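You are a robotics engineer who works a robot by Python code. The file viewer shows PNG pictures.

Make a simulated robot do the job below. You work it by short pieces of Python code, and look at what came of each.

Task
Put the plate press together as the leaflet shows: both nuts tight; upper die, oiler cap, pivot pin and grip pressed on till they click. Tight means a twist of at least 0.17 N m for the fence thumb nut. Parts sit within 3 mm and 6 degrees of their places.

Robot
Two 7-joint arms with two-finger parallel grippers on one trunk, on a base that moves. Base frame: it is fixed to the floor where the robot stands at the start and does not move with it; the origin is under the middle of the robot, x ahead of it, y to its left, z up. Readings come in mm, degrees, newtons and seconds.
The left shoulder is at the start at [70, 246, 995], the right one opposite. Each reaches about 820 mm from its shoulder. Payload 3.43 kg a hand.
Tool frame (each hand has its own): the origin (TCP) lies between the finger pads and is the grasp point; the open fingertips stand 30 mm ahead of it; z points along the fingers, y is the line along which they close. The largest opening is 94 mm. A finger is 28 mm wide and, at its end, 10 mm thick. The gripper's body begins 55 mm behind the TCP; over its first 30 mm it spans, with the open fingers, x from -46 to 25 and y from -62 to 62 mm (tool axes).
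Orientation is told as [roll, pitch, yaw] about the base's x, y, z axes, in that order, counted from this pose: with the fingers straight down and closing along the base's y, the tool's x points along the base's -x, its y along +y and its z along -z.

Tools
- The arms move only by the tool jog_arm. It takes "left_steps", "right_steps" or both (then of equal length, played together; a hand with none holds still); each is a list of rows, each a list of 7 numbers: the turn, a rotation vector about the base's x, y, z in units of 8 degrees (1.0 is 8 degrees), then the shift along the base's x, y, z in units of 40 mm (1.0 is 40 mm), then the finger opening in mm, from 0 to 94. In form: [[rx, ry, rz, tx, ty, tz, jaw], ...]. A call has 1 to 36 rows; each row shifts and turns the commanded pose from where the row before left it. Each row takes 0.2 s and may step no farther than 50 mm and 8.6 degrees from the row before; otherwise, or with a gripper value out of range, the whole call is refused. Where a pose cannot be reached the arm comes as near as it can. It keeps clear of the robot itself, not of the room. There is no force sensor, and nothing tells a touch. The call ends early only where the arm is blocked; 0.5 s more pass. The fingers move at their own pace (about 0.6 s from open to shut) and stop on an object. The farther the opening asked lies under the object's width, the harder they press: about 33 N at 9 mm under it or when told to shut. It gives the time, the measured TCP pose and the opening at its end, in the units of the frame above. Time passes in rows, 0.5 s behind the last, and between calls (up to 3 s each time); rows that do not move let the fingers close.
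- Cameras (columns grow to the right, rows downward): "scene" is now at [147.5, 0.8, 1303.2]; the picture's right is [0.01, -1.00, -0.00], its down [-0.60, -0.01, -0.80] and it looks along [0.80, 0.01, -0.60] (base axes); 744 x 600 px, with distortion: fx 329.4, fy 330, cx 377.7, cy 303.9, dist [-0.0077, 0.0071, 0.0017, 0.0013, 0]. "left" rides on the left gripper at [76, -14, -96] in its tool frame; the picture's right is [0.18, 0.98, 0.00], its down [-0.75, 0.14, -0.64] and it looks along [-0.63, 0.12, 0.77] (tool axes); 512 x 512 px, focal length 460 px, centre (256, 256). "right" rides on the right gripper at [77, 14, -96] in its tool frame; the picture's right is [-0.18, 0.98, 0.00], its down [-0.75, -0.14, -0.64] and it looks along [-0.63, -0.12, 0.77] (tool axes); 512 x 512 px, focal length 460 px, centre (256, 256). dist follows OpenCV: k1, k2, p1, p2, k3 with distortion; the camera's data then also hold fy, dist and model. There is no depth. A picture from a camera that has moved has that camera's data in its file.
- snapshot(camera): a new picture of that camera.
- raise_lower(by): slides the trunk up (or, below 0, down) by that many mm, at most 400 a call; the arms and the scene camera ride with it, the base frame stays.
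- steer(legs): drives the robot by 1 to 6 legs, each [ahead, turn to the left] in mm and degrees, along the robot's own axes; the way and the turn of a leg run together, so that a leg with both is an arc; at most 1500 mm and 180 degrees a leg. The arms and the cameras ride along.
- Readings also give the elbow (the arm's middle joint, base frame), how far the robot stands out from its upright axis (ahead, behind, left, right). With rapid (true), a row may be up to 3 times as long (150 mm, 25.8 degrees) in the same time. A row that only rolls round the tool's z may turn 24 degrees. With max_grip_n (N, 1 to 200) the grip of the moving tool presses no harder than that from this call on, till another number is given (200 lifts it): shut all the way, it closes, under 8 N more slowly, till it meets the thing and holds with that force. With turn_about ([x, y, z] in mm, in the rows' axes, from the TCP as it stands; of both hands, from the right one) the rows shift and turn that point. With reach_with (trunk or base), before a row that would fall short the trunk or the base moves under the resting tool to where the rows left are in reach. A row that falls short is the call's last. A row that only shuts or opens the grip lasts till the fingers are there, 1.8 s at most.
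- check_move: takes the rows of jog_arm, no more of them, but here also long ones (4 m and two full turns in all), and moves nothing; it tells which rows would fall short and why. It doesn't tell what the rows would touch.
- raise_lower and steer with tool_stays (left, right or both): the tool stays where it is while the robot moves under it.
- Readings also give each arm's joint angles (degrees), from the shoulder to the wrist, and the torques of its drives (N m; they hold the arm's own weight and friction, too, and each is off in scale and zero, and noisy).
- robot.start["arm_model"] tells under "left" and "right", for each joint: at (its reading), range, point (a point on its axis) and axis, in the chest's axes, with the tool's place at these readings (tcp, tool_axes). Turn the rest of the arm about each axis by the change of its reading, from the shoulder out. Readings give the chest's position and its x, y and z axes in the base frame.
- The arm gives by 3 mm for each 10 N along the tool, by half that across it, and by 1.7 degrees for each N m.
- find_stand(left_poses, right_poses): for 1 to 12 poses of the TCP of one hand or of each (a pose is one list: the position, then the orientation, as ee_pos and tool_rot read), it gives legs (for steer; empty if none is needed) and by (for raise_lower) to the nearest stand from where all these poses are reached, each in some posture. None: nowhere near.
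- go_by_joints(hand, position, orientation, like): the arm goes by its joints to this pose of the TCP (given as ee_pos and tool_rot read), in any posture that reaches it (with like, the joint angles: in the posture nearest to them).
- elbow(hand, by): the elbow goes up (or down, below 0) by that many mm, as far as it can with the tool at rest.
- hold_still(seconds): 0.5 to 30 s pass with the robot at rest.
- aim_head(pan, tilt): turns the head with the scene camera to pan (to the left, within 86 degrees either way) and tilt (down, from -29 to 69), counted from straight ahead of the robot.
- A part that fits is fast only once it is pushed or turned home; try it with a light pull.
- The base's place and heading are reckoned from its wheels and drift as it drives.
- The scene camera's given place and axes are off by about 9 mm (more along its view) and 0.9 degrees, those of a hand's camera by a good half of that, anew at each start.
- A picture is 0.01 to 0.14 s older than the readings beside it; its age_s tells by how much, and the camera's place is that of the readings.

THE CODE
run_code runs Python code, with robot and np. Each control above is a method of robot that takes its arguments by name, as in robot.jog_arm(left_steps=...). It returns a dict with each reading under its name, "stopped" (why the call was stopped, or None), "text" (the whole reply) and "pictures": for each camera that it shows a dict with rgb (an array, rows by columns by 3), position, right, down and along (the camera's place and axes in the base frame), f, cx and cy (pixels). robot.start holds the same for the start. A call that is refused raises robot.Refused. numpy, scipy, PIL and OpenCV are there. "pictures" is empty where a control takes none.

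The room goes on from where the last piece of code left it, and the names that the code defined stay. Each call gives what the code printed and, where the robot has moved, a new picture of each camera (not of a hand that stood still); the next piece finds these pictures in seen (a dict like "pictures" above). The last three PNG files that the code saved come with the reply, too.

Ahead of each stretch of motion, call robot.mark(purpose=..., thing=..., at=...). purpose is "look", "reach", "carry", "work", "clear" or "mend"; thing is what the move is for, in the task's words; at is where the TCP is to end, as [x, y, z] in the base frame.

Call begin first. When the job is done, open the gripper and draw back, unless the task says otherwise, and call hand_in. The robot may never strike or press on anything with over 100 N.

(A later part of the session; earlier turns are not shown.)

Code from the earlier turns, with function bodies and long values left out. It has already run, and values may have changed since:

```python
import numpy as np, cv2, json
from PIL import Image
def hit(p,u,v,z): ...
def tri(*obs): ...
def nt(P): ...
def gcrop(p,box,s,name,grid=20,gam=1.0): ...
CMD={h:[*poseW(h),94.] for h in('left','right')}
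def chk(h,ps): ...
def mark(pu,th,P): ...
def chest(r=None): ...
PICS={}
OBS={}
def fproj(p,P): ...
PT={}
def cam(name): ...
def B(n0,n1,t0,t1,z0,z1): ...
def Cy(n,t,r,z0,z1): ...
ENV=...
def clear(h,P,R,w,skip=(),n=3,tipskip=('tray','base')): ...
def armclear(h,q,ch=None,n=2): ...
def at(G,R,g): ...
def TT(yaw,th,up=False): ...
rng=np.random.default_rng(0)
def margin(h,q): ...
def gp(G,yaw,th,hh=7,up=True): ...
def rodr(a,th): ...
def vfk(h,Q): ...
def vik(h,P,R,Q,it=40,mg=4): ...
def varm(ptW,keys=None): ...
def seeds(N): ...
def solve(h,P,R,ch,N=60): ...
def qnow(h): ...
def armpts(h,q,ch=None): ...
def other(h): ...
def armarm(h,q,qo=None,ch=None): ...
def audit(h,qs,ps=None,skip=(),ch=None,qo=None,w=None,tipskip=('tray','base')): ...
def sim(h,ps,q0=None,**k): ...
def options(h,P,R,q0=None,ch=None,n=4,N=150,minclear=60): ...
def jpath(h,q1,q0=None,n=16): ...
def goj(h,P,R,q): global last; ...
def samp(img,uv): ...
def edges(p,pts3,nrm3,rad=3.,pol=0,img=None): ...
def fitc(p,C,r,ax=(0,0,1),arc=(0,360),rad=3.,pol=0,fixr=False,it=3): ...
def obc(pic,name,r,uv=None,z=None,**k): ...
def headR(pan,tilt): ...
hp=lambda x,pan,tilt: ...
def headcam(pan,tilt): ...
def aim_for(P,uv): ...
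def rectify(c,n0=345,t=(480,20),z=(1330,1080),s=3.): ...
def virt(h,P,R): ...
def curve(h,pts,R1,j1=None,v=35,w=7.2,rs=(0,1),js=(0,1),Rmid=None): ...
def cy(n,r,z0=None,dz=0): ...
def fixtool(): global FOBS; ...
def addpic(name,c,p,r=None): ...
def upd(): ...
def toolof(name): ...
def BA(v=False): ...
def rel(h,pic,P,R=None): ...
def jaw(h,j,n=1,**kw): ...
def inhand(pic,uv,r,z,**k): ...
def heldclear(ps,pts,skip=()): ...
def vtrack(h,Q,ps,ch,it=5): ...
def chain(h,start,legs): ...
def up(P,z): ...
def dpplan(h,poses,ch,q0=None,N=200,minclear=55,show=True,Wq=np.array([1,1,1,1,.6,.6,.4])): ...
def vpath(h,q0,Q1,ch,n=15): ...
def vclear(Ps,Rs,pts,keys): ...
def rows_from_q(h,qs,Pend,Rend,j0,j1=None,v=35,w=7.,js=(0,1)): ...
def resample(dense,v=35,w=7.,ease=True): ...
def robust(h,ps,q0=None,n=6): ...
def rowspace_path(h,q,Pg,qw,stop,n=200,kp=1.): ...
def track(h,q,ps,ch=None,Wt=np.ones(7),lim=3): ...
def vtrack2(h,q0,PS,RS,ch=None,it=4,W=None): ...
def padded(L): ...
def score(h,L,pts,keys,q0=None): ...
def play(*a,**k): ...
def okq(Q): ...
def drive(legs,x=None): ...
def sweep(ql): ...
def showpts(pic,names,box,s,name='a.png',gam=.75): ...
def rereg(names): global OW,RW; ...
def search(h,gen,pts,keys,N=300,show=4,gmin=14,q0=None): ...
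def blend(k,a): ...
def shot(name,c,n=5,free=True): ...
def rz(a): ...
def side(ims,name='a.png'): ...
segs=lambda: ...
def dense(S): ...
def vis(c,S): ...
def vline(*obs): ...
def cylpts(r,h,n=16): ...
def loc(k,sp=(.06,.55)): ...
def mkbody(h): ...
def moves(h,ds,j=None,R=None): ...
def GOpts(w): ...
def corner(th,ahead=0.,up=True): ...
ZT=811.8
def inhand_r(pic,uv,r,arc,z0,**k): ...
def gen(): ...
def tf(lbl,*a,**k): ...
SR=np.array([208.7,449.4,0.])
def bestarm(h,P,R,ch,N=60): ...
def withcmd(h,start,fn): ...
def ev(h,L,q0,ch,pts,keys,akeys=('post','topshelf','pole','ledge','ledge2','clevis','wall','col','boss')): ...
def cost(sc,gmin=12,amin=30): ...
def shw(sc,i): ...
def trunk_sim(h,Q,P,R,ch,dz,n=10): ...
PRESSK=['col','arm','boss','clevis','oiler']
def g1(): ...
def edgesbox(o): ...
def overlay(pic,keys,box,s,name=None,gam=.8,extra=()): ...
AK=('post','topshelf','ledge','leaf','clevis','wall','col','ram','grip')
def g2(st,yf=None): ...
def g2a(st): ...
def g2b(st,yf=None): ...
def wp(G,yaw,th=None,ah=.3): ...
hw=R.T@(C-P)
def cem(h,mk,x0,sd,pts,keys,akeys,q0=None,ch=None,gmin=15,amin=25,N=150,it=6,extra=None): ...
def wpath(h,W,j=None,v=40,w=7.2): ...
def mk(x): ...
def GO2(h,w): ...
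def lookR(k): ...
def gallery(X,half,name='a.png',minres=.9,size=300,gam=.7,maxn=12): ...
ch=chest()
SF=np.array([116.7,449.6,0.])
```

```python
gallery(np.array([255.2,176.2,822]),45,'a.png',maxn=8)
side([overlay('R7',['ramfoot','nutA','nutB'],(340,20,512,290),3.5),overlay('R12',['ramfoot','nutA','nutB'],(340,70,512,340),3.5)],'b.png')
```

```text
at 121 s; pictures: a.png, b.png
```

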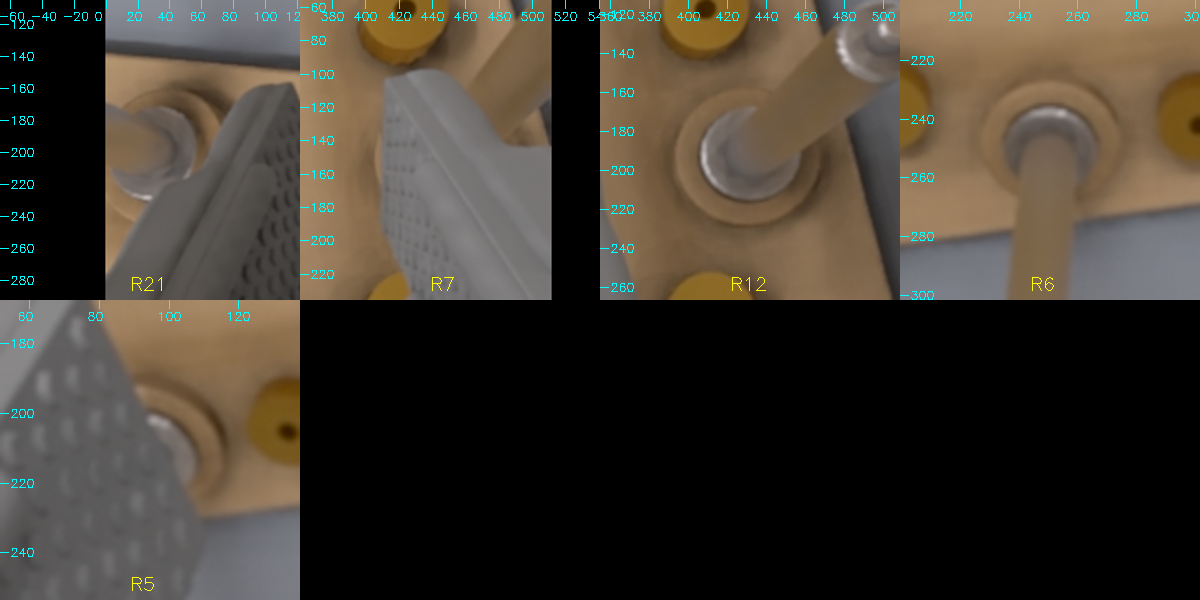

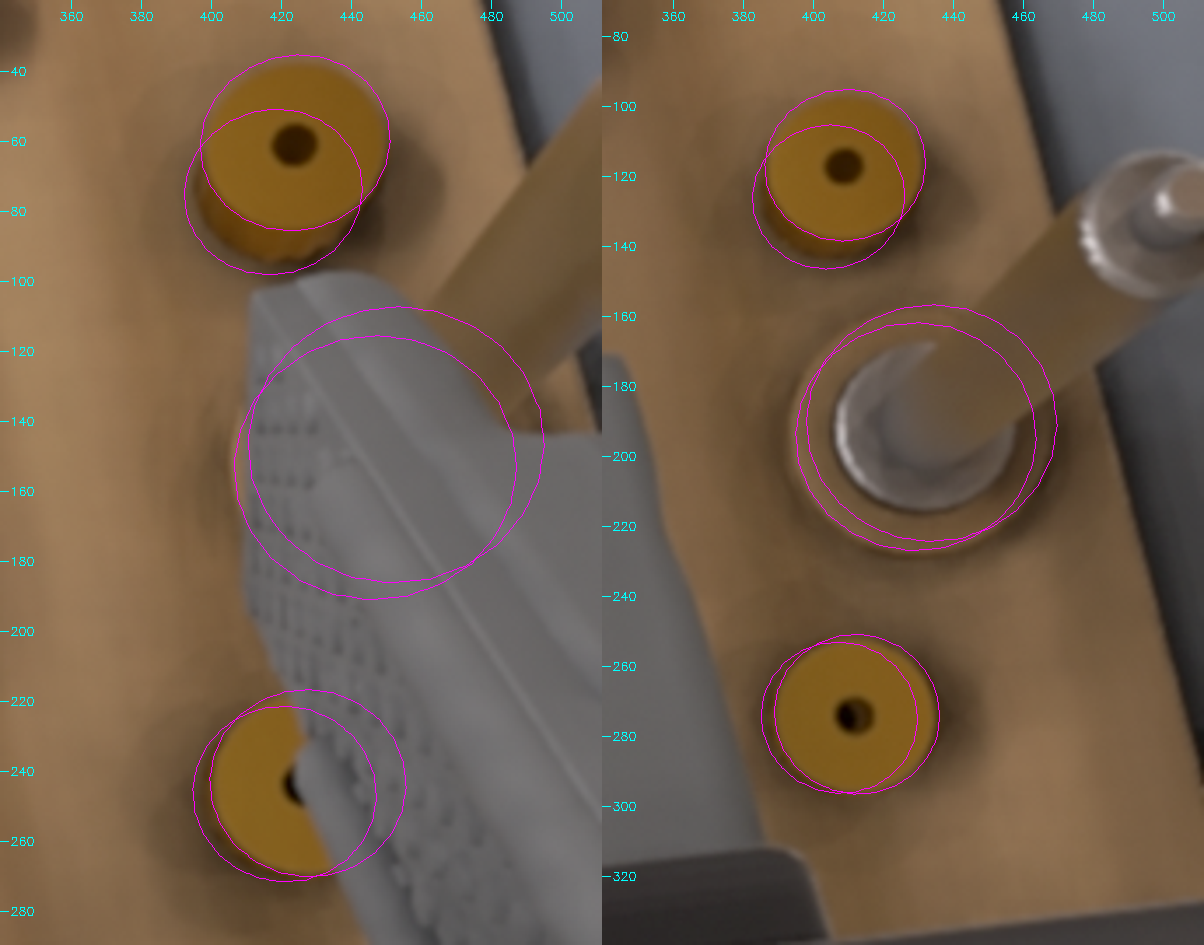

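```python
ENV['ramfoot']=Cy(254.7,176,21.5,ZT,818.5);ENV['ramhead']=Cy(255,176.2,15,ZT,823)
NY=12
Pn,Rn=wp([*PT['nutA'][:2],ZT+9],NY,55,-1);print(clear('right',Pn,Rn,33,('nutA',)))
P0,R0,_=CMD['right']
hv=Pn+[-4,0,20]
def mk(x): return wpath('right',[(P0+[2,-1,14],R0,26),(*wp(x[0:3],x[3],x[4]),28),(*wp(x[5:8],x[8],x[9]),30),(*wp(x[10:13],x[13],x[14]),32),(*wp(x[15:18],x[18],x[19]),34),(hv,Rn,34)],v=36)
ps=cem('right',mk,[224,429,863,116,59, 232,371,869,104,60, 195,305,885,84,55, 215,245,875,40,55],[5,8,5,3,3, 8,10,8,4,4, 12,12,10,6,5, 15,12,10,8,5],GO2('right',32),['cap','seat','ram','pin','cup','grip','peg1']+PRESSK,AK,gmin=14,amin=22,it=7)
sim('right',ps,skip=('studR','fenceP','fenceB','washR'));chk('right',ps);print(np.array([a[0] for a in track('right',qnow('right'),ps)]).round())
```

```text
[(1.6, 'ramhead*'), (1.8, 'ramfoot*'), (4.1, 'ram*')]
44.5 [221.5, 421.4, 864.6, 116.9, 61.2, 238.5, 371.8, 867.9, 100.1, 58.1, 191.5, 299.5, 879.9, 74.1, 59.3, 224.6, 248.9, 879.8, 21.3, 72.5] {'err': 0, 'mg': 26, 'step': 17, 'arm': 14, 'grip': 7, 'n': 20, 'body': 0, 'q': [121, 55, 31, 111, 3, 23, 97]}
 arm [(14, 'ledge', 3), (14, 'ram', 4), (34, 'post', 8)] grip [(4.4, 'ram*', 19), (10.3, 'col*', 1), (13.7, 'nutA*', 19), (16.5, 'ram', 4)] arms 368 jmargin 26 end q [121, 55, 31, 111, 3, 23, 96]
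every row is in reach
[[  80.   12.   86.   38.    4. -119.  112.]
 [  79.   17.   87.   41.    5. -116.  113.]
 [  80.   23.   87.   48.    1. -107.  112.]
 [  80.   29.   87.   54.   -2.  -99.  112.]
 [  81.   36.   87.   62.   -6.  -90.  112.]
 [  81.   46.   86.   73.  -10.  -80.  113.]
 [  81.   55.   86.   84.  -14.  -71.  113.]
 [  81.   62.   85.   92.  -17.  -62.  114.]
 [  80.   66.   85.   96.  -20.  -54.  114.]
 [  79.   70.   85.  101.  -22.  -45.  114.]
 [  79.   72.   85.  104.  -25.  -36.  113.]
 [  78.   74.   84.  108.  -28.  -26.  113.]
 [  78.   76.   82.  111.  -33.  -16.  115.]
 [  82.   77.   76.  114.  -40.   -5.  119.]
 [  94.   76.   61.  117.  -42.    7.  119.]
 [  98.   74.   55.  118.  -39.   18.  114.]
 [ 110.   70.   45.  118.  -21.   21.  102.]
 [ 117.   63.   36.  115.   -8.   23.   97.]
 [ 120.   58.   33.  113.   -1.   23.   96.]
 [ 121.   55.   31.  111.    3.   23.   96.]]
at 121 s; pictures: scene
```

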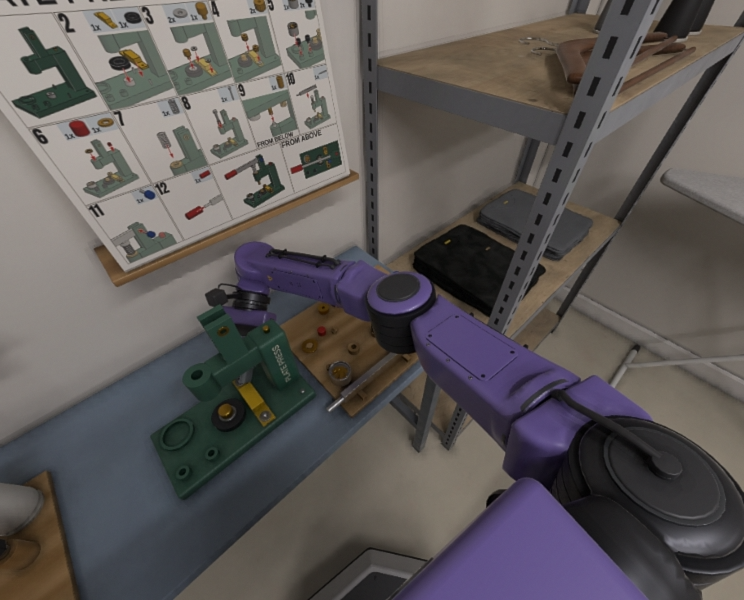

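```python
for y in(-10,-5,0,5): print(y,clear('right',*wp([*PT['nutA'][:2],ZT+9],y,55,-1),32,('nutA',)))
NY=0
Pn,Rn=wp([*PT['nutA'][:2],ZT+9],NY,55,-1);hv=Pn+[-8,3,20]
def mk(x): return wpath('right',[(P0+[3,-1,14],R0,24),(*wp(x[0:3],x[3],x[4]),26),(*wp(x[5:8],x[8],x[9]),28),(*wp(x[10:13],x[13],x[14]),30),(*wp(x[15:18],x[18],x[19]),32),(hv,Rn,32)],v=36)
ps=cem('right',mk,[222,423,864,117,60, 236,371,868,102,59, 192,300,882,76,57, 215,245,875,25,60],[4,6,4,3,3, 6,8,6,4,4, 10,10,8,6,5, 12,10,8,8,5],GO2('right',30),['cap','seat','ram','pin','cup','grip','peg1']+PRESSK,AK,gmin=14,amin=22,it=6)
sim('right',ps,skip=('studR','fenceP','fenceB','washR'));chk('right',ps)
for i in range(5):
    o=track('right',qnow('right')+rng.normal(0,.5,7),ps,Wt=np.exp(rng.normal(0,.5,7)));Q=np.array([a[0] for a in o]);print(Q[-1].round(),[min(d for d,k in armclear('right',q,n=9)+[(99,'post')] if k=='post') for q in Q][5:])
```

```text
-10 [(1.8, 'ramfoot*'), (2.3, 'ramhead*'), (6.1, 'ram*')]
-5 [(1.8, 'ramfoot*'), (1.8, 'ramhead*'), (4.9, 'ram*')]
0 [(1.8, 'ramfoot*'), (1.8, 'ramhead*'), (4.6, 'ram*')]
5 [(1.8, 'ramfoot*'), (1.9, 'ramhead*'), (4.8, 'ram*')]
33.4 [225.7, 425.7, 860.9, 109.3, 59.4, 241.1, 368.7, 871.2, 94.9, 57.8, 185.1, 306.7, 867.6, 75.3, 62.3, 234.5, 245.9, 872.2, 16.8, 74.9] {'err': 0, 'mg': 26, 'step': 12, 'arm': 16, 'grip': 10, 'n': 21, 'body': 0, 'q': [78, 66, 82, 115, 10, 50, 60]}
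 arm [(16, 'ledge', 3), (18, 'ram', 4), (30, 'grip', 12)] grip [(9.9, 'ram*', 20), (12.9, 'col', 2), (13.3, 'nutA*', 20), (14.1, 'ram', 5)] arms 368 jmargin 26 end q [78, 66, 82, 115, 10, 50, 60]
every row is in reach
[ 99.  62.  58. 115.   8.  47.  73.] [65, 46, 37, 36, 40, 46, 53, 59, 64, 67, 69, 69, 67, 64, 62, 61]
[ 51.  64. 112. 115.   9.  55.  46.] [67, 47, 37, 35, 35, 39, 45, 52, 62, 76, 85, 85, 82, 80, 78, 77]
[ 67.  66.  95. 115.  10.  52.  54.] [67, 47, 38, 35, 35, 39, 46, 54, 63, 74, 87, 85, 78, 74, 71, 69]
[ 75.  66.  86. 115.  10.  51.  58.] [65, 45, 37, 35, 39, 45, 52, 58, 64, 69, 73, 73, 72, 69, 67, 66]
[113.  56.  42. 115.   6.  43.  86.] [65, 45, 37, 36, 40, 46, 53, 59, 64, 67, 70, 68, 65, 62, 61, 61]
at 121 s; pictures: scene
```

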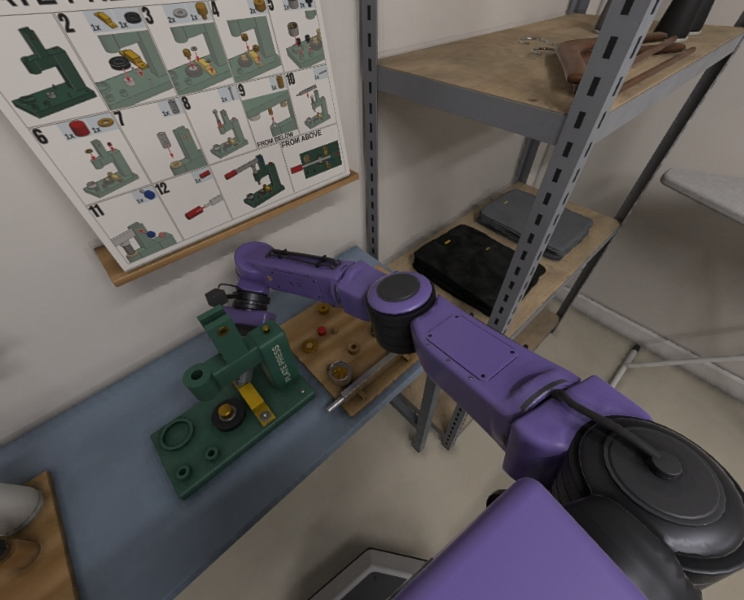

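```python
mark('clear','washer',ps[2][0]);
mark('reach','thumb nut',hv);play(right=ps);shot('R48','right')
c=cam('R48');P,R=toolof('R48');print(P,hv)
showpts('R48',['nutA','cap','nutB'],(0,0,512,512),2)
tf('nut',c,PT['nutA'],13,arc=(-30,210));tf('hole',c,PT['nutA'],3.2,rad=2)
```

```text
["right joints allow a turn about the tool's z of: [150.0, -350.0]"]
right P [226.5 225.2 871.3] err [-1.4  1.4  2.3] rot err [0.1 0.  0.2] jaw 32.0 elbow [-181.9   23.7 1079.6] q [83.3, 65.6, 76.4, 115.4, 10.1, 49.4, 62.5]
[227.  224.2 869.9] [227.9 223.9 869. ]
nut [250.1 220.1 827.1] 12.25 0.05 [271.  207.6]
hole [250.1 220.1 827.1] 3.19 0.01 [271.1 207.5]
at 126 s; pictures: scene, right, a.png
```

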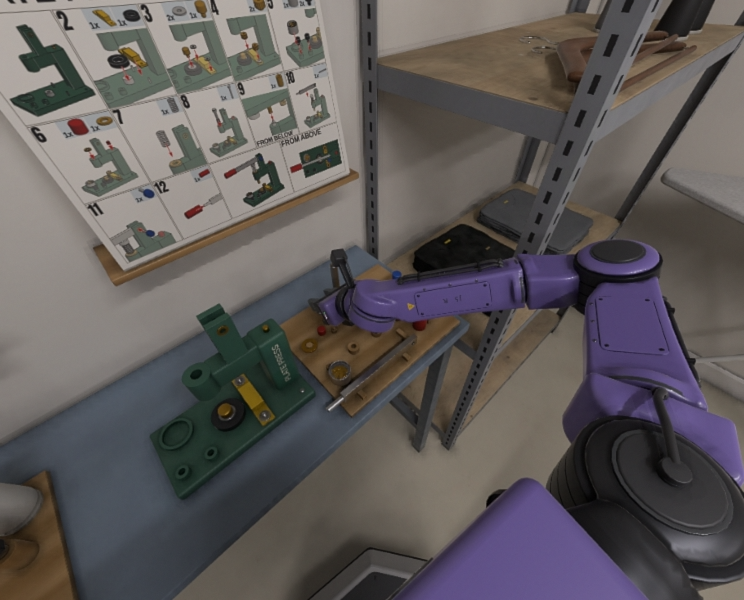

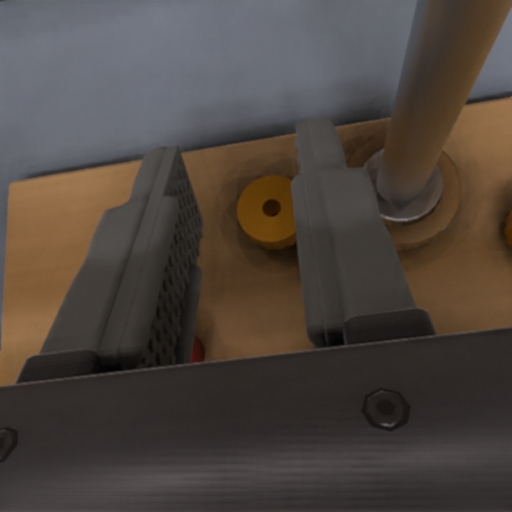

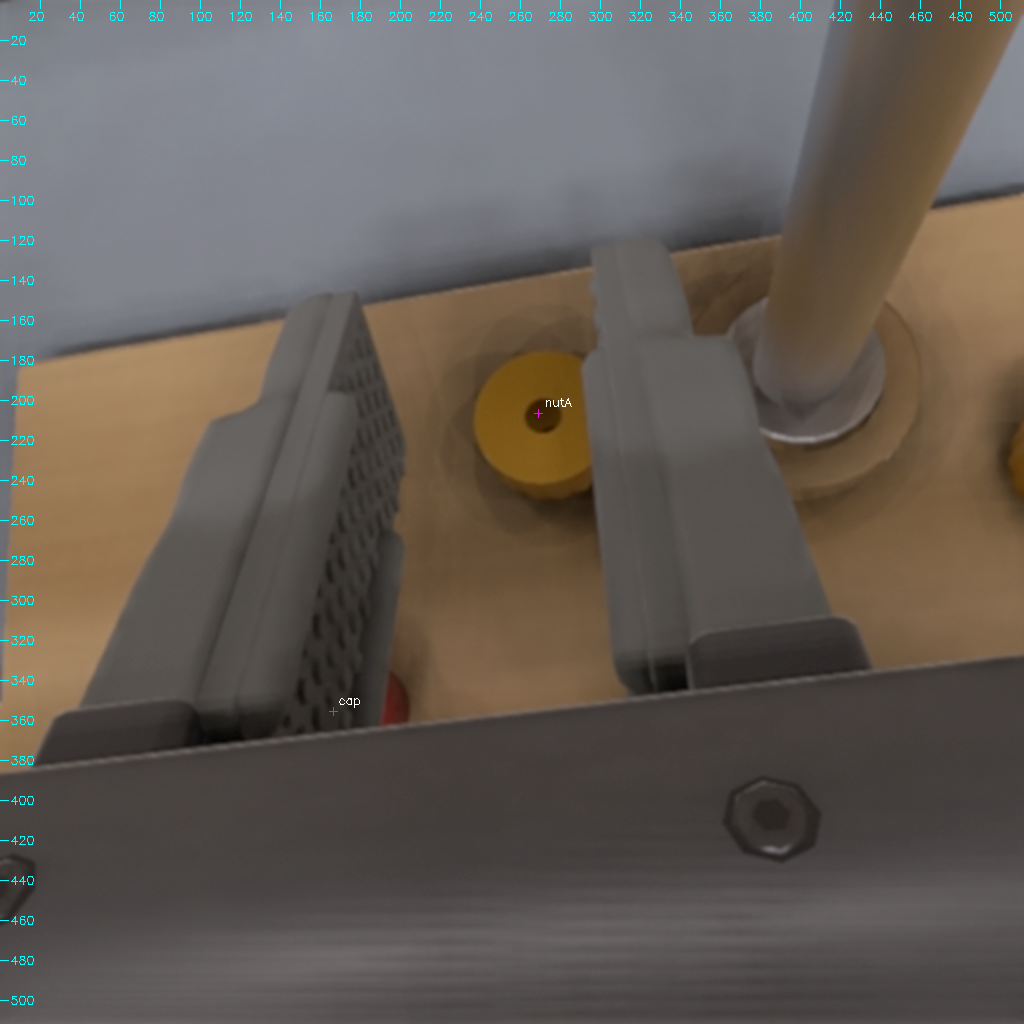

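```python
Pn,Rn=wp([250.4,220.6,ZT+8.5],NY,55,-1)
ps=curve('right',[Pn+[-1,0,9],Pn],Rn,31,v=12);mark('reach','thumb nut',Pn);play(right=ps);shot('R49','right')
c=cam('R49');P,R=toolof('R49');print(P,Pn)
C,r_=tf('nut',c,PT['nutA'],12.25,arc=(-30,210));print(R.T@(C-P),corner(55,-1)+R.T@[0,0,6.8])
print(tri((cam('R48'),271.1,207.5),(c,*fproj(c,C)[0]),(cam('R12'),*OBS['nutA'].get('R12',[408.7,117.2])),(cam('R7'),*OBS['nutA']['R7'])))
```

```text
["right joints allow a turn about the tool's z of: [150.0, -330.0]"]
right P [235.8 222.4 850.4] err [0.3 1.8 1.9] rot err [0.1 0.  0.2] jaw 32.0 elbow [-173.9   31.9 1072.8] q [81.0, 63.4, 76.0, 111.8, 7.6, 47.1, 65.4]
[235.7 221.1 849.8] [235.5 220.6 848.5]
nut [250.7 219.8 827.1] 12.27 0.01 [256.4 210.6]
[-9.9  1.4 25.2] [-9.  -0.  24.5]
(array([249.9, 219.9, 829.2]), [0.5, 0.3, 0.4, 0.3])
at 126 s; pictures: scene, right
```

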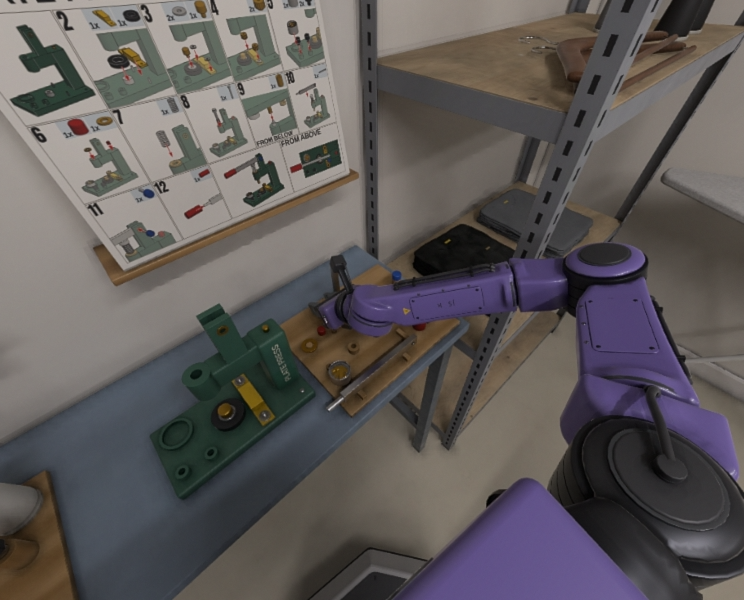

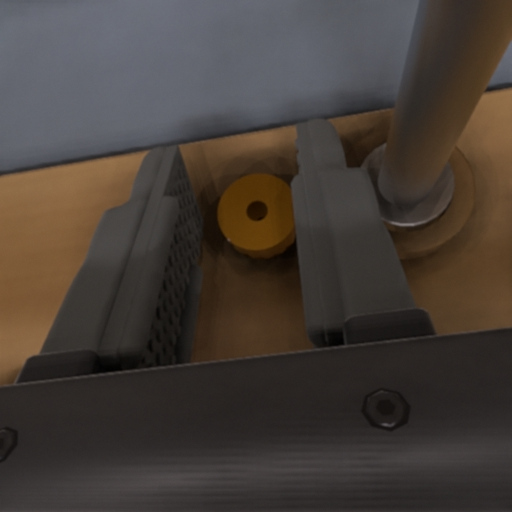

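```python
ps=moves('right',[(0,-1,-1)]);ps.append((ps[-1][0],ps[-1][1],0));play(right=ps);shot('R50','right')
c=cam('R50');P,R=toolof('R50');print(P)
C,r_=tf('nut',c,hit(c,252.5,208,827.1),12.25,arc=(-15,195));tf('hole',c,C,3.2,rad=2);hn=R.T@(C-P);print(hn)
gcrop(c,(180,140,330,290),6,'b.png',10,.7)
```

```text
["right joints allow a turn about the tool's z of: [150.0, -330.0]"]
right P [235.7 222.  850.1] err [0.2 2.4 2.6] rot err [ 0.2 -0.2  0.3] jaw 22.9 elbow [-174.1   29.6 1070.5] q [80.8, 63.5, 76.1, 111.8, 7.3, 46.9, 65.7]
[235.2 221.  849.6]
nut [250.4 221.2 827.1] 12.32 0.03 [251.7 210.9]
hole [250.4 221.2 827.1] 3.25 0.0 [251.6 210.9]
[-9.8 -0.  25.3]
at 127 s; pictures: scene, right, b.png
```

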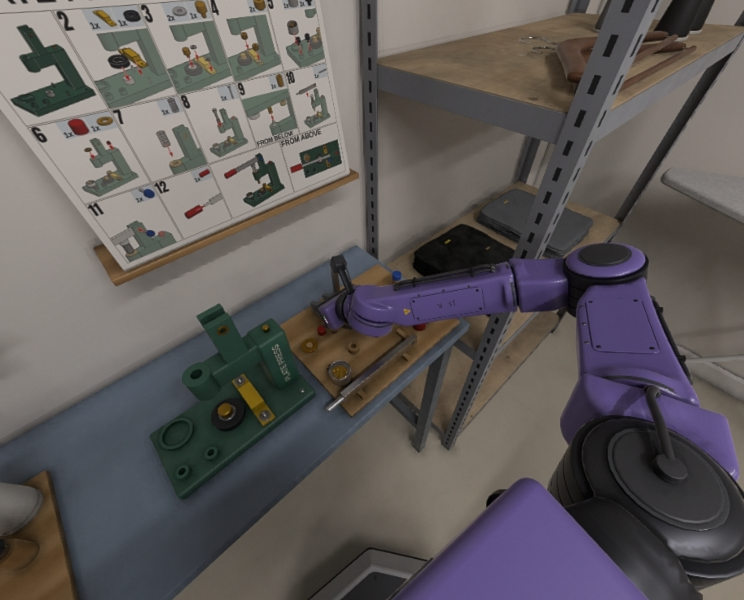

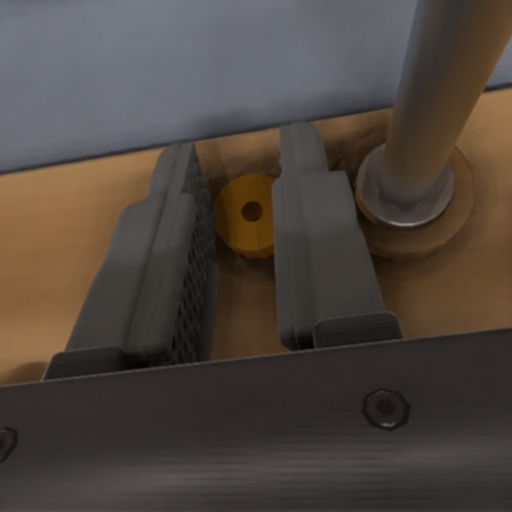

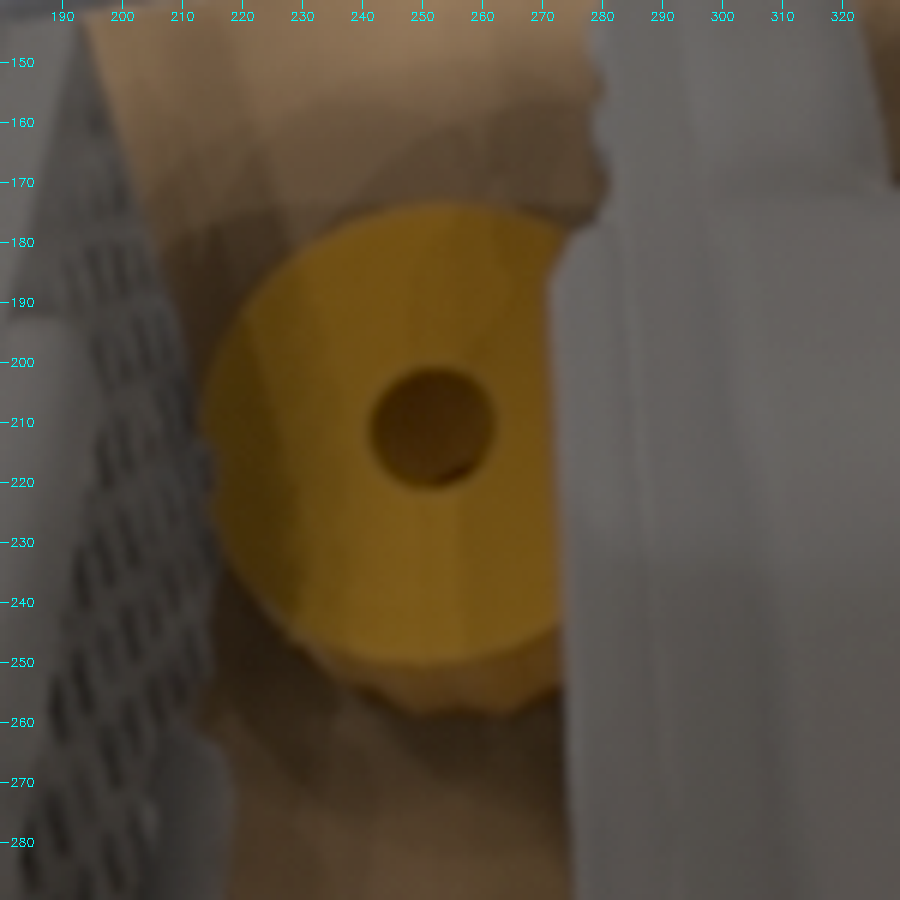

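```python
hb=hn+R.T@np.array([0,0,-15.3]);P0,R0,_=CMD['right']
YR=132;Rr=TT(YR,55,True);Ph=np.array([208.5,448.3,843])-Rr@hb
def mk(x): return wpath('right',[(P0+[-2,3,22],R0),wp(x[0:3],x[3],x[4]),wp(x[5:8],x[8],x[9]),wp(x[10:13],x[13],x[14]),wp(x[15:18],x[18],x[19]),(Ph,Rr)],0,v=36)
nutpts=np.array([hb+R.T@[13*np.cos(a),13*np.sin(a),0] for a in np.arange(0,6.28,.785)])
ps=cem('right',mk,[225,248,870,18,64, 188,305,872,75,60, 238,371,871,98,58, 226,426,866,112,59],[12,10,8,8,4, 10,10,8,6,4, 6,8,6,4,4, 4,6,4,3,3],np.vstack([GO2('right',24),nutpts]),['cap','seat','ram','pin','cup','grip','peg1']+PRESSK,AK,gmin=14,amin=22,it=6)
sim('right',ps,w=24,skip=('studR','fenceP','fenceB','washR','nutA'));heldclear(ps,nutpts,('nutA',));chk('right',ps)
for i in range(4):
    o=track('right',qnow('right')+rng.normal(0,.5,7),ps,Wt=np.exp(rng.normal(0,.5,7)));Q=np.array([a[0] for a in o]);print(Q[-1].round(),round(max(a[1] for a in o),1),min(armclear('right',q,n=1)[0] for q in Q),min([d for q in Q for d,k in armclear('right',q,n=19) if k=='post']))
PL,RL=wp([208.7+12,449.4+75,852],-99,70,-2)
pl=wpath('left',[(*wp([130,720,925],-80,80),70),(*wp([205,600,880],-92,72),45),(PL,RL,34)],v=25,w=3)
print(len(pl),len(ps));ql=sim('left',pl);chk('left',pl)
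```

```text
29.9 [240.5, 255.4, 865.2, 22.7, 73.6, 197.3, 306.8, 876.1, 71.8, 68.3, 240.0, 374.8, 871.5, 95.3, 58.4, 227.0, 424.7, 866.9, 110.6, 64.4] {'err': 0, 'mg': 25, 'step': 11, 'arm': 11, 'grip': 14, 'n': 22, 'body': 0, 'q': [80, 4, 89, 27, 5, -133, 115]}
 arm [(10, 'ledge', 21), (13, 'ram', 14), (25, 'grip', 6)] grip [(13.2, 'ram*', 0), (13.6, 'ram', 13), (18.0, 'col*', 17), (23.8, 'ramhead*', 0)] arms 368 jmargin 25 end q [80, 4, 89, 27, 5, -133, 115]
 held [(8.0, 'fenceB', 21), (10.9, 'studR', 21), (15.7, 'washR', 21), (17.3, 'fenceP', 21)]
every row is in reach
[  82.    4.   79.   27.   13. -131.  111.] 0.0 (8, 'ledge') 36
[  77.    4.   99.   27.   -2. -136.  118.] 0.1 (11, 'ledge') 37
[  78.    4.   97.   27.   -0. -136.  117.] 0.1 (11, 'ledge') 37
[  81.    4.   82.   27.   10. -132.  112.] 0.1 (9, 'ledge') 35
16 22
 arm [(-57, 'pole', 15), (-15, 'spools', 13), (45, 'tpins', 12)] grip [(-8.2, 'pole', 11), (-2.8, 'spools', 11), (-2.5, 'pole*', 5), (23.6, 'ringP*', 15)] arms 218 jmargin 13 end q [86, 45, 68, 86, 8, -53, 89]
every row is in reach
at 127 s; pictures: scene
```

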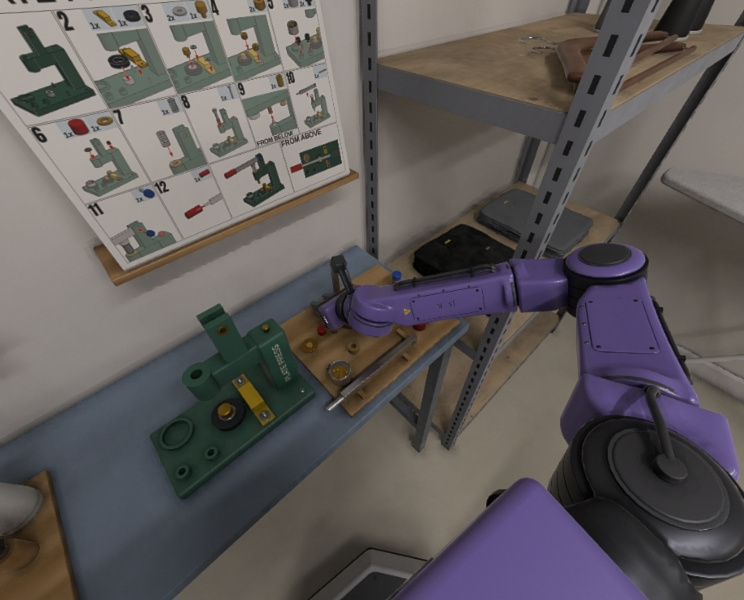

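```python
c=cam('S5');side([gcrop(c,(180,255,250,325),6,None,10),overlay('S5',['ledge2','pole','spools'],(0,240,260,480),3)])
ch=chest()
P_,R_=wp(SR+[0,0,842],-85,70,-2);Q,pt,cl=solve('left',P_,R_,ch,400);o=[]
def stroke(S,z,y0,y1,th,j,w=8.,ah=-2): 
    n=int(np.ceil(abs(y1-y0)/w));return [(*wp([S[0],S[1],z],y,th,ah),j) for y in np.linspace(y0,y1,n+1)[1:]]
for i in np.argsort(-cl):
    if all(np.abs(Q[i]-x).max()>22 for x in o) and margin('left',Q[i])>12:
        o.append(Q[i]);cyc=stroke(SR,842,-85,-122,70,26)+stroke(SR,842,-122,-45,70,26)+stroke(SR,842,-45,-85,70,26)
        oo=track('left',Q[i],cyc*2);QQ=np.array([a[0] for a in oo])
        print(Q[i].round().astype(int).tolist(),pt[i,3].round(),min(armclear('left',q,n=1)[0] for q in QQ),'err',round(max(a[1] for a in oo),1),'mg',int(min(margin('left',q) for q in QQ)),'q6',QQ[:,5].min().round(),QQ[:,5].max().round(),'step',np.abs(np.diff(QQ,axis=0)).max().round(),'drift',(QQ[-1]-Q[i]).round())
        if len(o)>13:break
```

```text
[121, -9, 5, 96, 125, -74, 45] [  37.  698. 1224.] (-12, 'pole') err 83.4 mg 5 q6 -104.0 -18.0 step 47.0 drift [-14.  35.  33.  -0. -51.  39.  -8.]
[38, 35, 128, 97, 87, 47, -66] [-25. 904. 916.] (-20, 'tpins') err 0.1 mg 8 q6 28.0 97.0 step 26.0 drift [ 6.  3. -8.  0.  8. -6. -0.]
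[42, 37, 122, 97, -65, -42, 136] [-15. 913. 933.] (-13, 'pole') err 6.1 mg 18 q6 -100.0 58.0 step 64.0 drift [ 13.   4. -16.  -0.  13.  10.  -9.]
[116, 12, 22, 96, 99, -51, 36] [  60.  792. 1204.] (-12, 'pole') err 106.3 mg 13 q6 -94.0 -19.0 step 42.0 drift [-10.  16.  18.  -0. -29.  19.   3.]
[53, 41, 108, 97, 109, 33, -69] [  5. 924. 970.] (-18, 'pole') err 0.1 mg 20 q6 14.0 92.0 step 51.0 drift [ 2.  1. -3. -0.  4. -2. -1.]
[61, 43, 99, 96, -45, -28, 121] [ 16. 927. 993.] (-17, 'pole') err 0.0 mg 28 q6 -94.0 57.0 step 40.0 drift [-5. -1.  7.  0. -7. -4.  6.]
[66, 43, 91, 97, 131, 25, -79] [  24.  927. 1012.] (-24, 'pole') err 100.0 mg 7 q6 -88.0 88.0 step 46.0 drift [ 42. -18. -56.  -0. -54. -61. 116.]
[73, 43, 83, 96, -23, -22, 103] [  32.  925. 1033.] (-26, 'pole') err 0.1 mg 28 q6 -88.0 53.0 step 17.0 drift [-3.  0.  4.  0. -7. -1.  6.]
[85, 40, 67, 96, 11, -20, 76] [  46.  914. 1074.] (-33, 'pole') err 0.1 mg 28 q6 -85.0 48.0 step 14.0 drift [ 3. -1. -4.  0.  9. -0. -7.]
[103, 30, 43, 96, 64, -30, 41] [  62.  873. 1143.] (-17, 'pole') err 219.6 mg 22 q6 -88.0 47.0 step 52.0 drift [ -48.   12.   61.    0.   49.   61. -111.]
[103, 30, 43, 96, -131, 30, -154] [  62.  873. 1143.] (-19, 'pole') err 39.5 mg 3 q6 -49.0 95.0 step 38.0 drift [-2.  2.  3.  0. -5. -2.  4.]
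[93, 37, 58, 96, 33, -22, 59] [  53.  903. 1099.] (-29, 'pole') err 0.1 mg 28 q6 -85.0 47.0 step 24.0 drift [  5.  -3.  -7.   0.  16.  -3. -10.]
at 127 s; pictures: a.png
```

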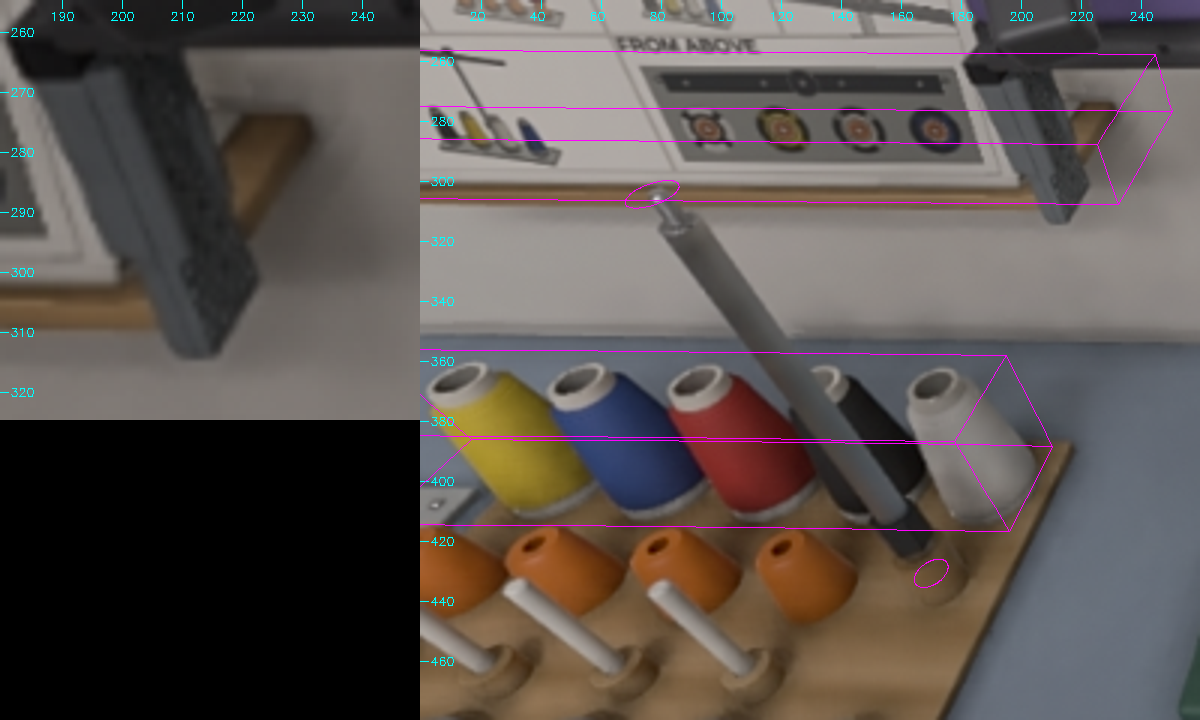

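```python
ENV['ledge2']=B(298,400,700,1200,1030,1060);ENV['leaf2']=B(315,400,715,1200,1060,1375)
def cyctest(h,S,ch,ya,yb,th,N=250,top=4,z=842,q0s=None):
    ym=(ya+yb)/2;P_,R_=wp([S[0],S[1],z],ya,th,-2);Q,pt,cl=solve(h,P_,R_,ch,N) if q0s is None else (q0s,None,None)
    if not len(Q):print('none');return
    cyc=(stroke(S,z,ya,yb,th,26)+stroke(S,z,yb,ya,th,26))*3
    sc=ev(h,[cyc]*len(Q),Q,ch,GOpts(26)[:2],['wall'],('pole','post','clevis','boss','ledge2','spools','tpins','wall','col'));J=cost(sc,0,60)+.3*np.abs(sc['q']-Q).max(1)
    o=[]
    for i in np.argsort(J):
        if all(np.abs(Q[i]-x).max()>25 for x in o):
            o.append(Q[i]);print('   ',round(J[i]-len(cyc)),Q[i].round().astype(int).tolist(),shw(sc,i),'q6',sc['QQ'][i,:,5].min().round(),sc['QQ'][i,:,5].max().round())
            if len(o)>=top:break
    return o
for dz in(0,75,150):
    for ya,yb in((-45,-105),(-45,-115),(-35,-95)):
        print(dz,ya,yb);cyctest('left',SR,(ch[0]+[0,0,dz],ch[1]),ya,yb,70,top=2)
```

```text
0 -45 -105
    62 [75, 39, 75, 116, -23, 50, 79] {'err': 0, 'mg': 28, 'step': 13, 'arm': -28, 'grip': 143, 'n': 48, 'body': 0, 'q': [75, 39, 75, 116, -23, 50, 79]} q6 -55.0 50.0
    83 [10, 16, 143, 116, -3, 50, -3] {'err': 1, 'mg': 6, 'step': 24, 'arm': -25, 'grip': 143, 'n': 48, 'body': 0, 'q': [17, 24, 135, 116, -6, 49, 11]} q6 29.0 75.0
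0 -45 -115
    65 [75, 39, 75, 116, -23, 50, 79] {'err': 0, 'mg': 28, 'step': 14, 'arm': -32, 'grip': 132, 'n': 54, 'body': 0, 'q': [75, 39, 75, 116, -23, 50, 79]} q6 -73.0 50.0
    125 [105, 24, 44, 116, -29, 57, 113] {'err': 8, 'mg': 15, 'step': 24, 'arm': -18, 'grip': 132, 'n': 54, 'body': 0, 'q': [106, 22, 42, 116, -30, 57, 115]} q6 -81.0 57.0
0 -35 -95
    54 [75, 34, 74, 116, -27, 68, 77] {'err': 0, 'mg': 28, 'step': 13, 'arm': -16, 'grip': 156, 'n': 48, 'body': 0, 'q': [75, 34, 74, 116, -27, 68, 78]} q6 -38.0 68.0
    71 [50, 35, 99, 116, -28, 64, 57] {'err': 1, 'mg': 28, 'step': 22, 'arm': -20, 'grip': 156, 'n': 48, 'body': 0, 'q': [32, 30, 117, 116, -27, 61, 40]} q6 -41.0 63.0
75 -45 -105
    53 [54, 37, 87, 106, -33, 43, 76] {'err': 0, 'mg': 38, 'step': 13, 'arm': -15, 'grip': 143, 'n': 48, 'body': 0, 'q': [55, 37, 86, 106, -33, 43, 77]} q6 -59.0 43.0
    70 [32, 34, 111, 106, -23, 37, 51] {'err': 0, 'mg': 20, 'step': 18, 'arm': -23, 'grip': 143, 'n': 48, 'body': 0, 'q': [18, 28, 127, 106, -14, 35, 30]} q6 -58.0 36.0
75 -45 -115
    54 [53, 37, 88, 106, -32, 43, 76] {'err': 0, 'mg': 38, 'step': 15, 'arm': -14, 'grip': 132, 'n': 54, 'body': 0, 'q': [53, 37, 88, 106, -32, 43, 76]} q6 -78.0 43.0
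    112 [81, 30, 57, 106, -39, 53, 103] {'err': 5, 'mg': 30, 'step': 24, 'arm': -4, 'grip': 132, 'n': 54, 'body': 0, 'q': [77, 32, 61, 106, -38, 51, 99]} q6 -85.0 53.0
75 -35 -95
    46 [52, 33, 87, 107, -38, 59, 73] {'err': 0, 'mg': 37, 'step': 13, 'arm': -5, 'grip': 156, 'n': 48, 'body': 0, 'q': [53, 33, 86, 107, -38, 60, 74]} q6 -42.0 60.0
    110 [80, 25, 57, 107, -36, 69, 97] {'err': 13, 'mg': 25, 'step': 24, 'arm': 9, 'grip': 156, 'n': 48, 'body': 0, 'q': [80, 25, 57, 107, -36, 69, 97]} q6 -52.0 69.0
150 -45 -105
    35 [34, 32, 101, 94, -43, 31, 77] {'err': 0, 'mg': 42, 'step': 14, 'arm': 12, 'grip': 143, 'n': 48, 'body': 0, 'q': [37, 32, 98, 94, -44, 33, 80]} q6 -69.0 33.0
    49 [22, 28, 117, 94, 160, -25, -110] {'err': 0, 'mg': 4, 'step': 14, 'arm': 5, 'grip': 143, 'n': 48, 'body': 0, 'q': [24, 29, 113, 94, 158, -27, -104]} q6 -27.0 65.0
150 -45 -115
    39 [39, 32, 96, 94, -45, 34, 82] {'err': 0, 'mg': 25, 'step': 19, 'arm': 17, 'grip': 132, 'n': 54, 'body': 0, 'q': [46, 32, 87, 94, -47, 37, 89]} q6 -93.0 37.0
    44 [36, 32, 99, 94, 153, -32, -85] {'err': 0, 'mg': 12, 'step': 19, 'arm': 12, 'grip': 132, 'n': 54, 'body': 0, 'q': [46, 32, 87, 94, 152, -37, -71]} q6 -37.0 91.0
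150 -35 -95
    32 [30, 27, 104, 94, -48, 45, 72] {'err': 0, 'mg': 43, 'step': 13, 'arm': 14, 'grip': 156, 'n': 48, 'body': 0, 'q': [30, 27, 103, 94, -48, 45, 73]} q6 -50.0 45.0
    38 [26, 26, 109, 94, 154, -43, -90] {'err': 0, 'mg': 9, 'step': 13, 'arm': 13, 'grip': 156, 'n': 48, 'body': 0, 'q': [29, 27, 105, 94, 155, -45, -85]} q6 -45.0 50.0
at 127 s; pictures: none, as the robot has not moved
```

```python
for dz in(0,150):
    for ya,yb in((-60,-110),(-70,-115),(-55,-100),(-30,-85)):
        print(dz,ya,yb);cyctest('left',SR,(ch[0]+[0,0,dz],ch[1]),ya,yb,70,N=300,top=3)
```

```text
0 -60 -110
    24 [125, -8, 14, 112, 159, -65, 21] {'err': 0, 'mg': 6, 'step': 14, 'arm': 38, 'grip': 138, 'n': 42, 'body': 0, 'q': [123, 0, 19, 112, 155, -59, 12]} q6 -90.0 -58.0
    59 [117, 13, 27, 112, 151, -49, -5] {'err': 1, 'mg': 14, 'step': 24, 'arm': -1, 'grip': 138, 'n': 42, 'body': 0, 'q': [111, 23, 36, 112, 150, -41, -20]} q6 -77.0 -30.0
    61 [77, 44, 75, 112, -16, 23, 82] {'err': 0, 'mg': 32, 'step': 13, 'arm': -27, 'grip': 138, 'n': 42, 'body': 0, 'q': [77, 44, 75, 112, -16, 23, 82]} q6 -63.0 23.0
0 -70 -115
    22 [123, -4, 12, 107, 140, -63, 27] {'err': 0, 'mg': 18, 'step': 13, 'arm': 32, 'grip': 132, 'n': 36, 'body': 0, 'q': [122, 3, 17, 107, 135, -56, 21]} q6 -93.0 -56.0
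    62 [113, 22, 32, 107, 123, -37, 2] {'err': 1, 'mg': 30, 'step': 23, 'arm': -6, 'grip': 132, 'n': 36, 'body': 0, 'q': [104, 32, 44, 106, 113, -24, -6]} q6 -81.0 -24.0
    64 [35, 38, 125, 107, 59, 31, -26] {'err': 1, 'mg': 22, 'step': 24, 'arm': -10, 'grip': 132, 'n': 36, 'body': 0, 'q': [46, 43, 113, 106, 67, 23, -22]} q6 23.0 86.0
0 -55 -100
    59 [76, 43, 75, 114, -18, 32, 81] {'err': 0, 'mg': 30, 'step': 13, 'arm': -24, 'grip': 149, 'n': 36, 'body': 0, 'q': [76, 43, 75, 114, -18, 32, 81]} q6 -46.0 32.0
    71 [58, 44, 95, 114, -5, 31, 56] {'err': 0, 'mg': 30, 'step': 20, 'arm': -23, 'grip': 149, 'n': 36, 'body': 0, 'q': [45, 42, 109, 114, 5, 33, 37]} q6 -48.0 33.0
    80 [15, 24, 141, 114, 18, 45, -12] {'err': 1, 'mg': 8, 'step': 24, 'arm': -27, 'grip': 149, 'n': 36, 'body': 0, 'q': [23, 31, 133, 114, 16, 40, 2]} q6 30.0 69.0
0 -30 -85
    44 [75, 31, 74, 116, -29, 76, 76] {'err': 0, 'mg': 28, 'step': 14, 'arm': -1, 'grip': 168, 'n': 42, 'body': 0, 'q': [75, 31, 74, 116, -29, 76, 76]} q6 -21.0 76.0
    102 [108, 12, 43, 116, -19, 78, 110] {'err': 8, 'mg': 19, 'step': 24, 'arm': 15, 'grip': 168, 'n': 42, 'body': 0, 'q': [105, 14, 46, 116, -20, 78, 107]} q6 -14.0 78.0
    109 [128, -19, 26, 116, -147, -72, 8] {'err': 67, 'mg': 0, 'step': 14, 'arm': 63, 'grip': 168, 'n': 42, 'body': 15, 'q': [130, -23, 24, 116, -147, -71, 12]} q6 -98.0 -70.0
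150 -60 -110
    16 [95, -4, 14, 90, 154, -66, 11] {'err': 0, 'mg': 11, 'step': 12, 'arm': 41, 'grip': 138, 'n': 42, 'body': 0, 'q': [93, 2, 20, 90, 149, -61, 5]} q6 -90.0 -60.0
    35 [40, 35, 98, 90, -42, 9, 89] {'err': 0, 'mg': 37, 'step': 14, 'arm': 14, 'grip': 138, 'n': 42, 'body': 0, 'q': [42, 35, 96, 90, -47, 10, 95]} q6 -81.0 10.0
    41 [11, 21, 138, 90, 56, 23, -47] {'err': 1, 'mg': 13, 'step': 24, 'arm': 26, 'grip': 138, 'n': 42, 'body': 0, 'q': [24, 30, 121, 89, 68, 12, -39]} q6 12.0 85.0
150 -70 -115
    21 [95, -3, 12, 85, 138, -64, 20] {'err': 0, 'mg': 16, 'step': 18, 'arm': 40, 'grip': 132, 'n': 36, 'body': 0, 'q': [93, 2, 18, 85, 132, -59, 15]} q6 -97.0 -59.0
    28 [29, 31, 119, 85, -71, -18, 117] {'err': 0, 'mg': 21, 'step': 18, 'arm': 28, 'grip': 132, 'n': 36, 'body': 0, 'q': [29, 31, 117, 85, -70, -17, 116]} q6 -96.0 -17.0
    31 [24, 28, 126, 85, 90, 23, -71] {'err': 0, 'mg': 19, 'step': 18, 'arm': 25, 'grip': 132, 'n': 36, 'body': 0, 'q': [26, 29, 123, 85, 94, 21, -71]} q6 21.0 93.0
150 -55 -100
    18 [94, -1, 19, 92, 160, -65, 4] {'err': 0, 'mg': 6, 'step': 12, 'arm': 46, 'grip': 149, 'n': 36, 'body': 0, 'q': [91, 5, 25, 92, 155, -61, -4]} q6 -79.0 -58.0
    35 [38, 34, 99, 92, -40, 17, 82] {'err': 0, 'mg': 41, 'step': 13, 'arm': 13, 'grip': 149, 'n': 36, 'body': 0, 'q': [41, 34, 96, 92, -43, 18, 87]} q6 -61.0 18.0
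    39 [36, 34, 102, 92, 153, -15, -96] {'err': 0, 'mg': 12, 'step': 13, 'arm': 7, 'grip': 149, 'n': 36, 'body': 0, 'q': [38, 34, 100, 92, 150, -16, -92]} q6 -16.0 58.0
150 -30 -85
    25 [29, 25, 105, 94, -51, 52, 71] {'err': 0, 'mg': 42, 'step': 13, 'arm': 25, 'grip': 168, 'n': 42, 'body': 0, 'q': [29, 25, 104, 94, -51, 52, 71]} q6 -33.0 52.0
    30 [23, 23, 111, 94, 154, -49, -88] {'err': 0, 'mg': 9, 'step': 13, 'arm': 24, 'grip': 168, 'n': 42, 'body': 0, 'q': [26, 24, 108, 94, 155, -50, -84]} q6 -50.0 33.0
    46 [-1, 5, 142, 94, -43, 29, 35] {'err': 0, 'mg': 5, 'step': 18, 'arm': 11, 'grip': 168, 'n': 42, 'body': 0, 'q': [-1, 5, 142, 94, -43, 29, 35]} q6 -30.0 29.0
at 127 s; pictures: none, as the robot has not moved
```

```python
mark('carry','thumb nut',ps[-1][0]);play(right=ps);shot('R51','right');shot('L51','left')
c=cam('R51');P,R=toolof('R51');print(P,'bottom',P+R@hb)
tf('nut',c,P+R@hn,12.3,arc=(115,320));tf('hole',c,P+R@hn,3.2,rad=2);print(P+R@hn)
side([gcrop(c,(180,140,330,290),5,None,10,.7),gcrop(cam('L51'),(195,40,260,105),11.5,None,10,.7)])
```

```text
["right joints allow a turn about the tool's z of: [60.0, -310.0]"]
right P [220.4 439.9 882.3] err [1.8 2.8 1.4] rot err [-0.  -0.3  0.1] jaw 22.9 elbow [  -2.3  266.2 1057.4] q [80.6, 3.5, 84.4, 26.8, 8.4, -131.8, 112.8]
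[221.  438.7 882.3] bottom [211.1 449.9 844.4]
nut [210.9 450.3 859.7] 12.35 0.05 [252.1 209.9]
hole [210.9 450.1 859.7] 3.38 0.01 [251.9 210.4]
[211.  449.9 859.7]
at 132 s; pictures: scene, right, a.png
```

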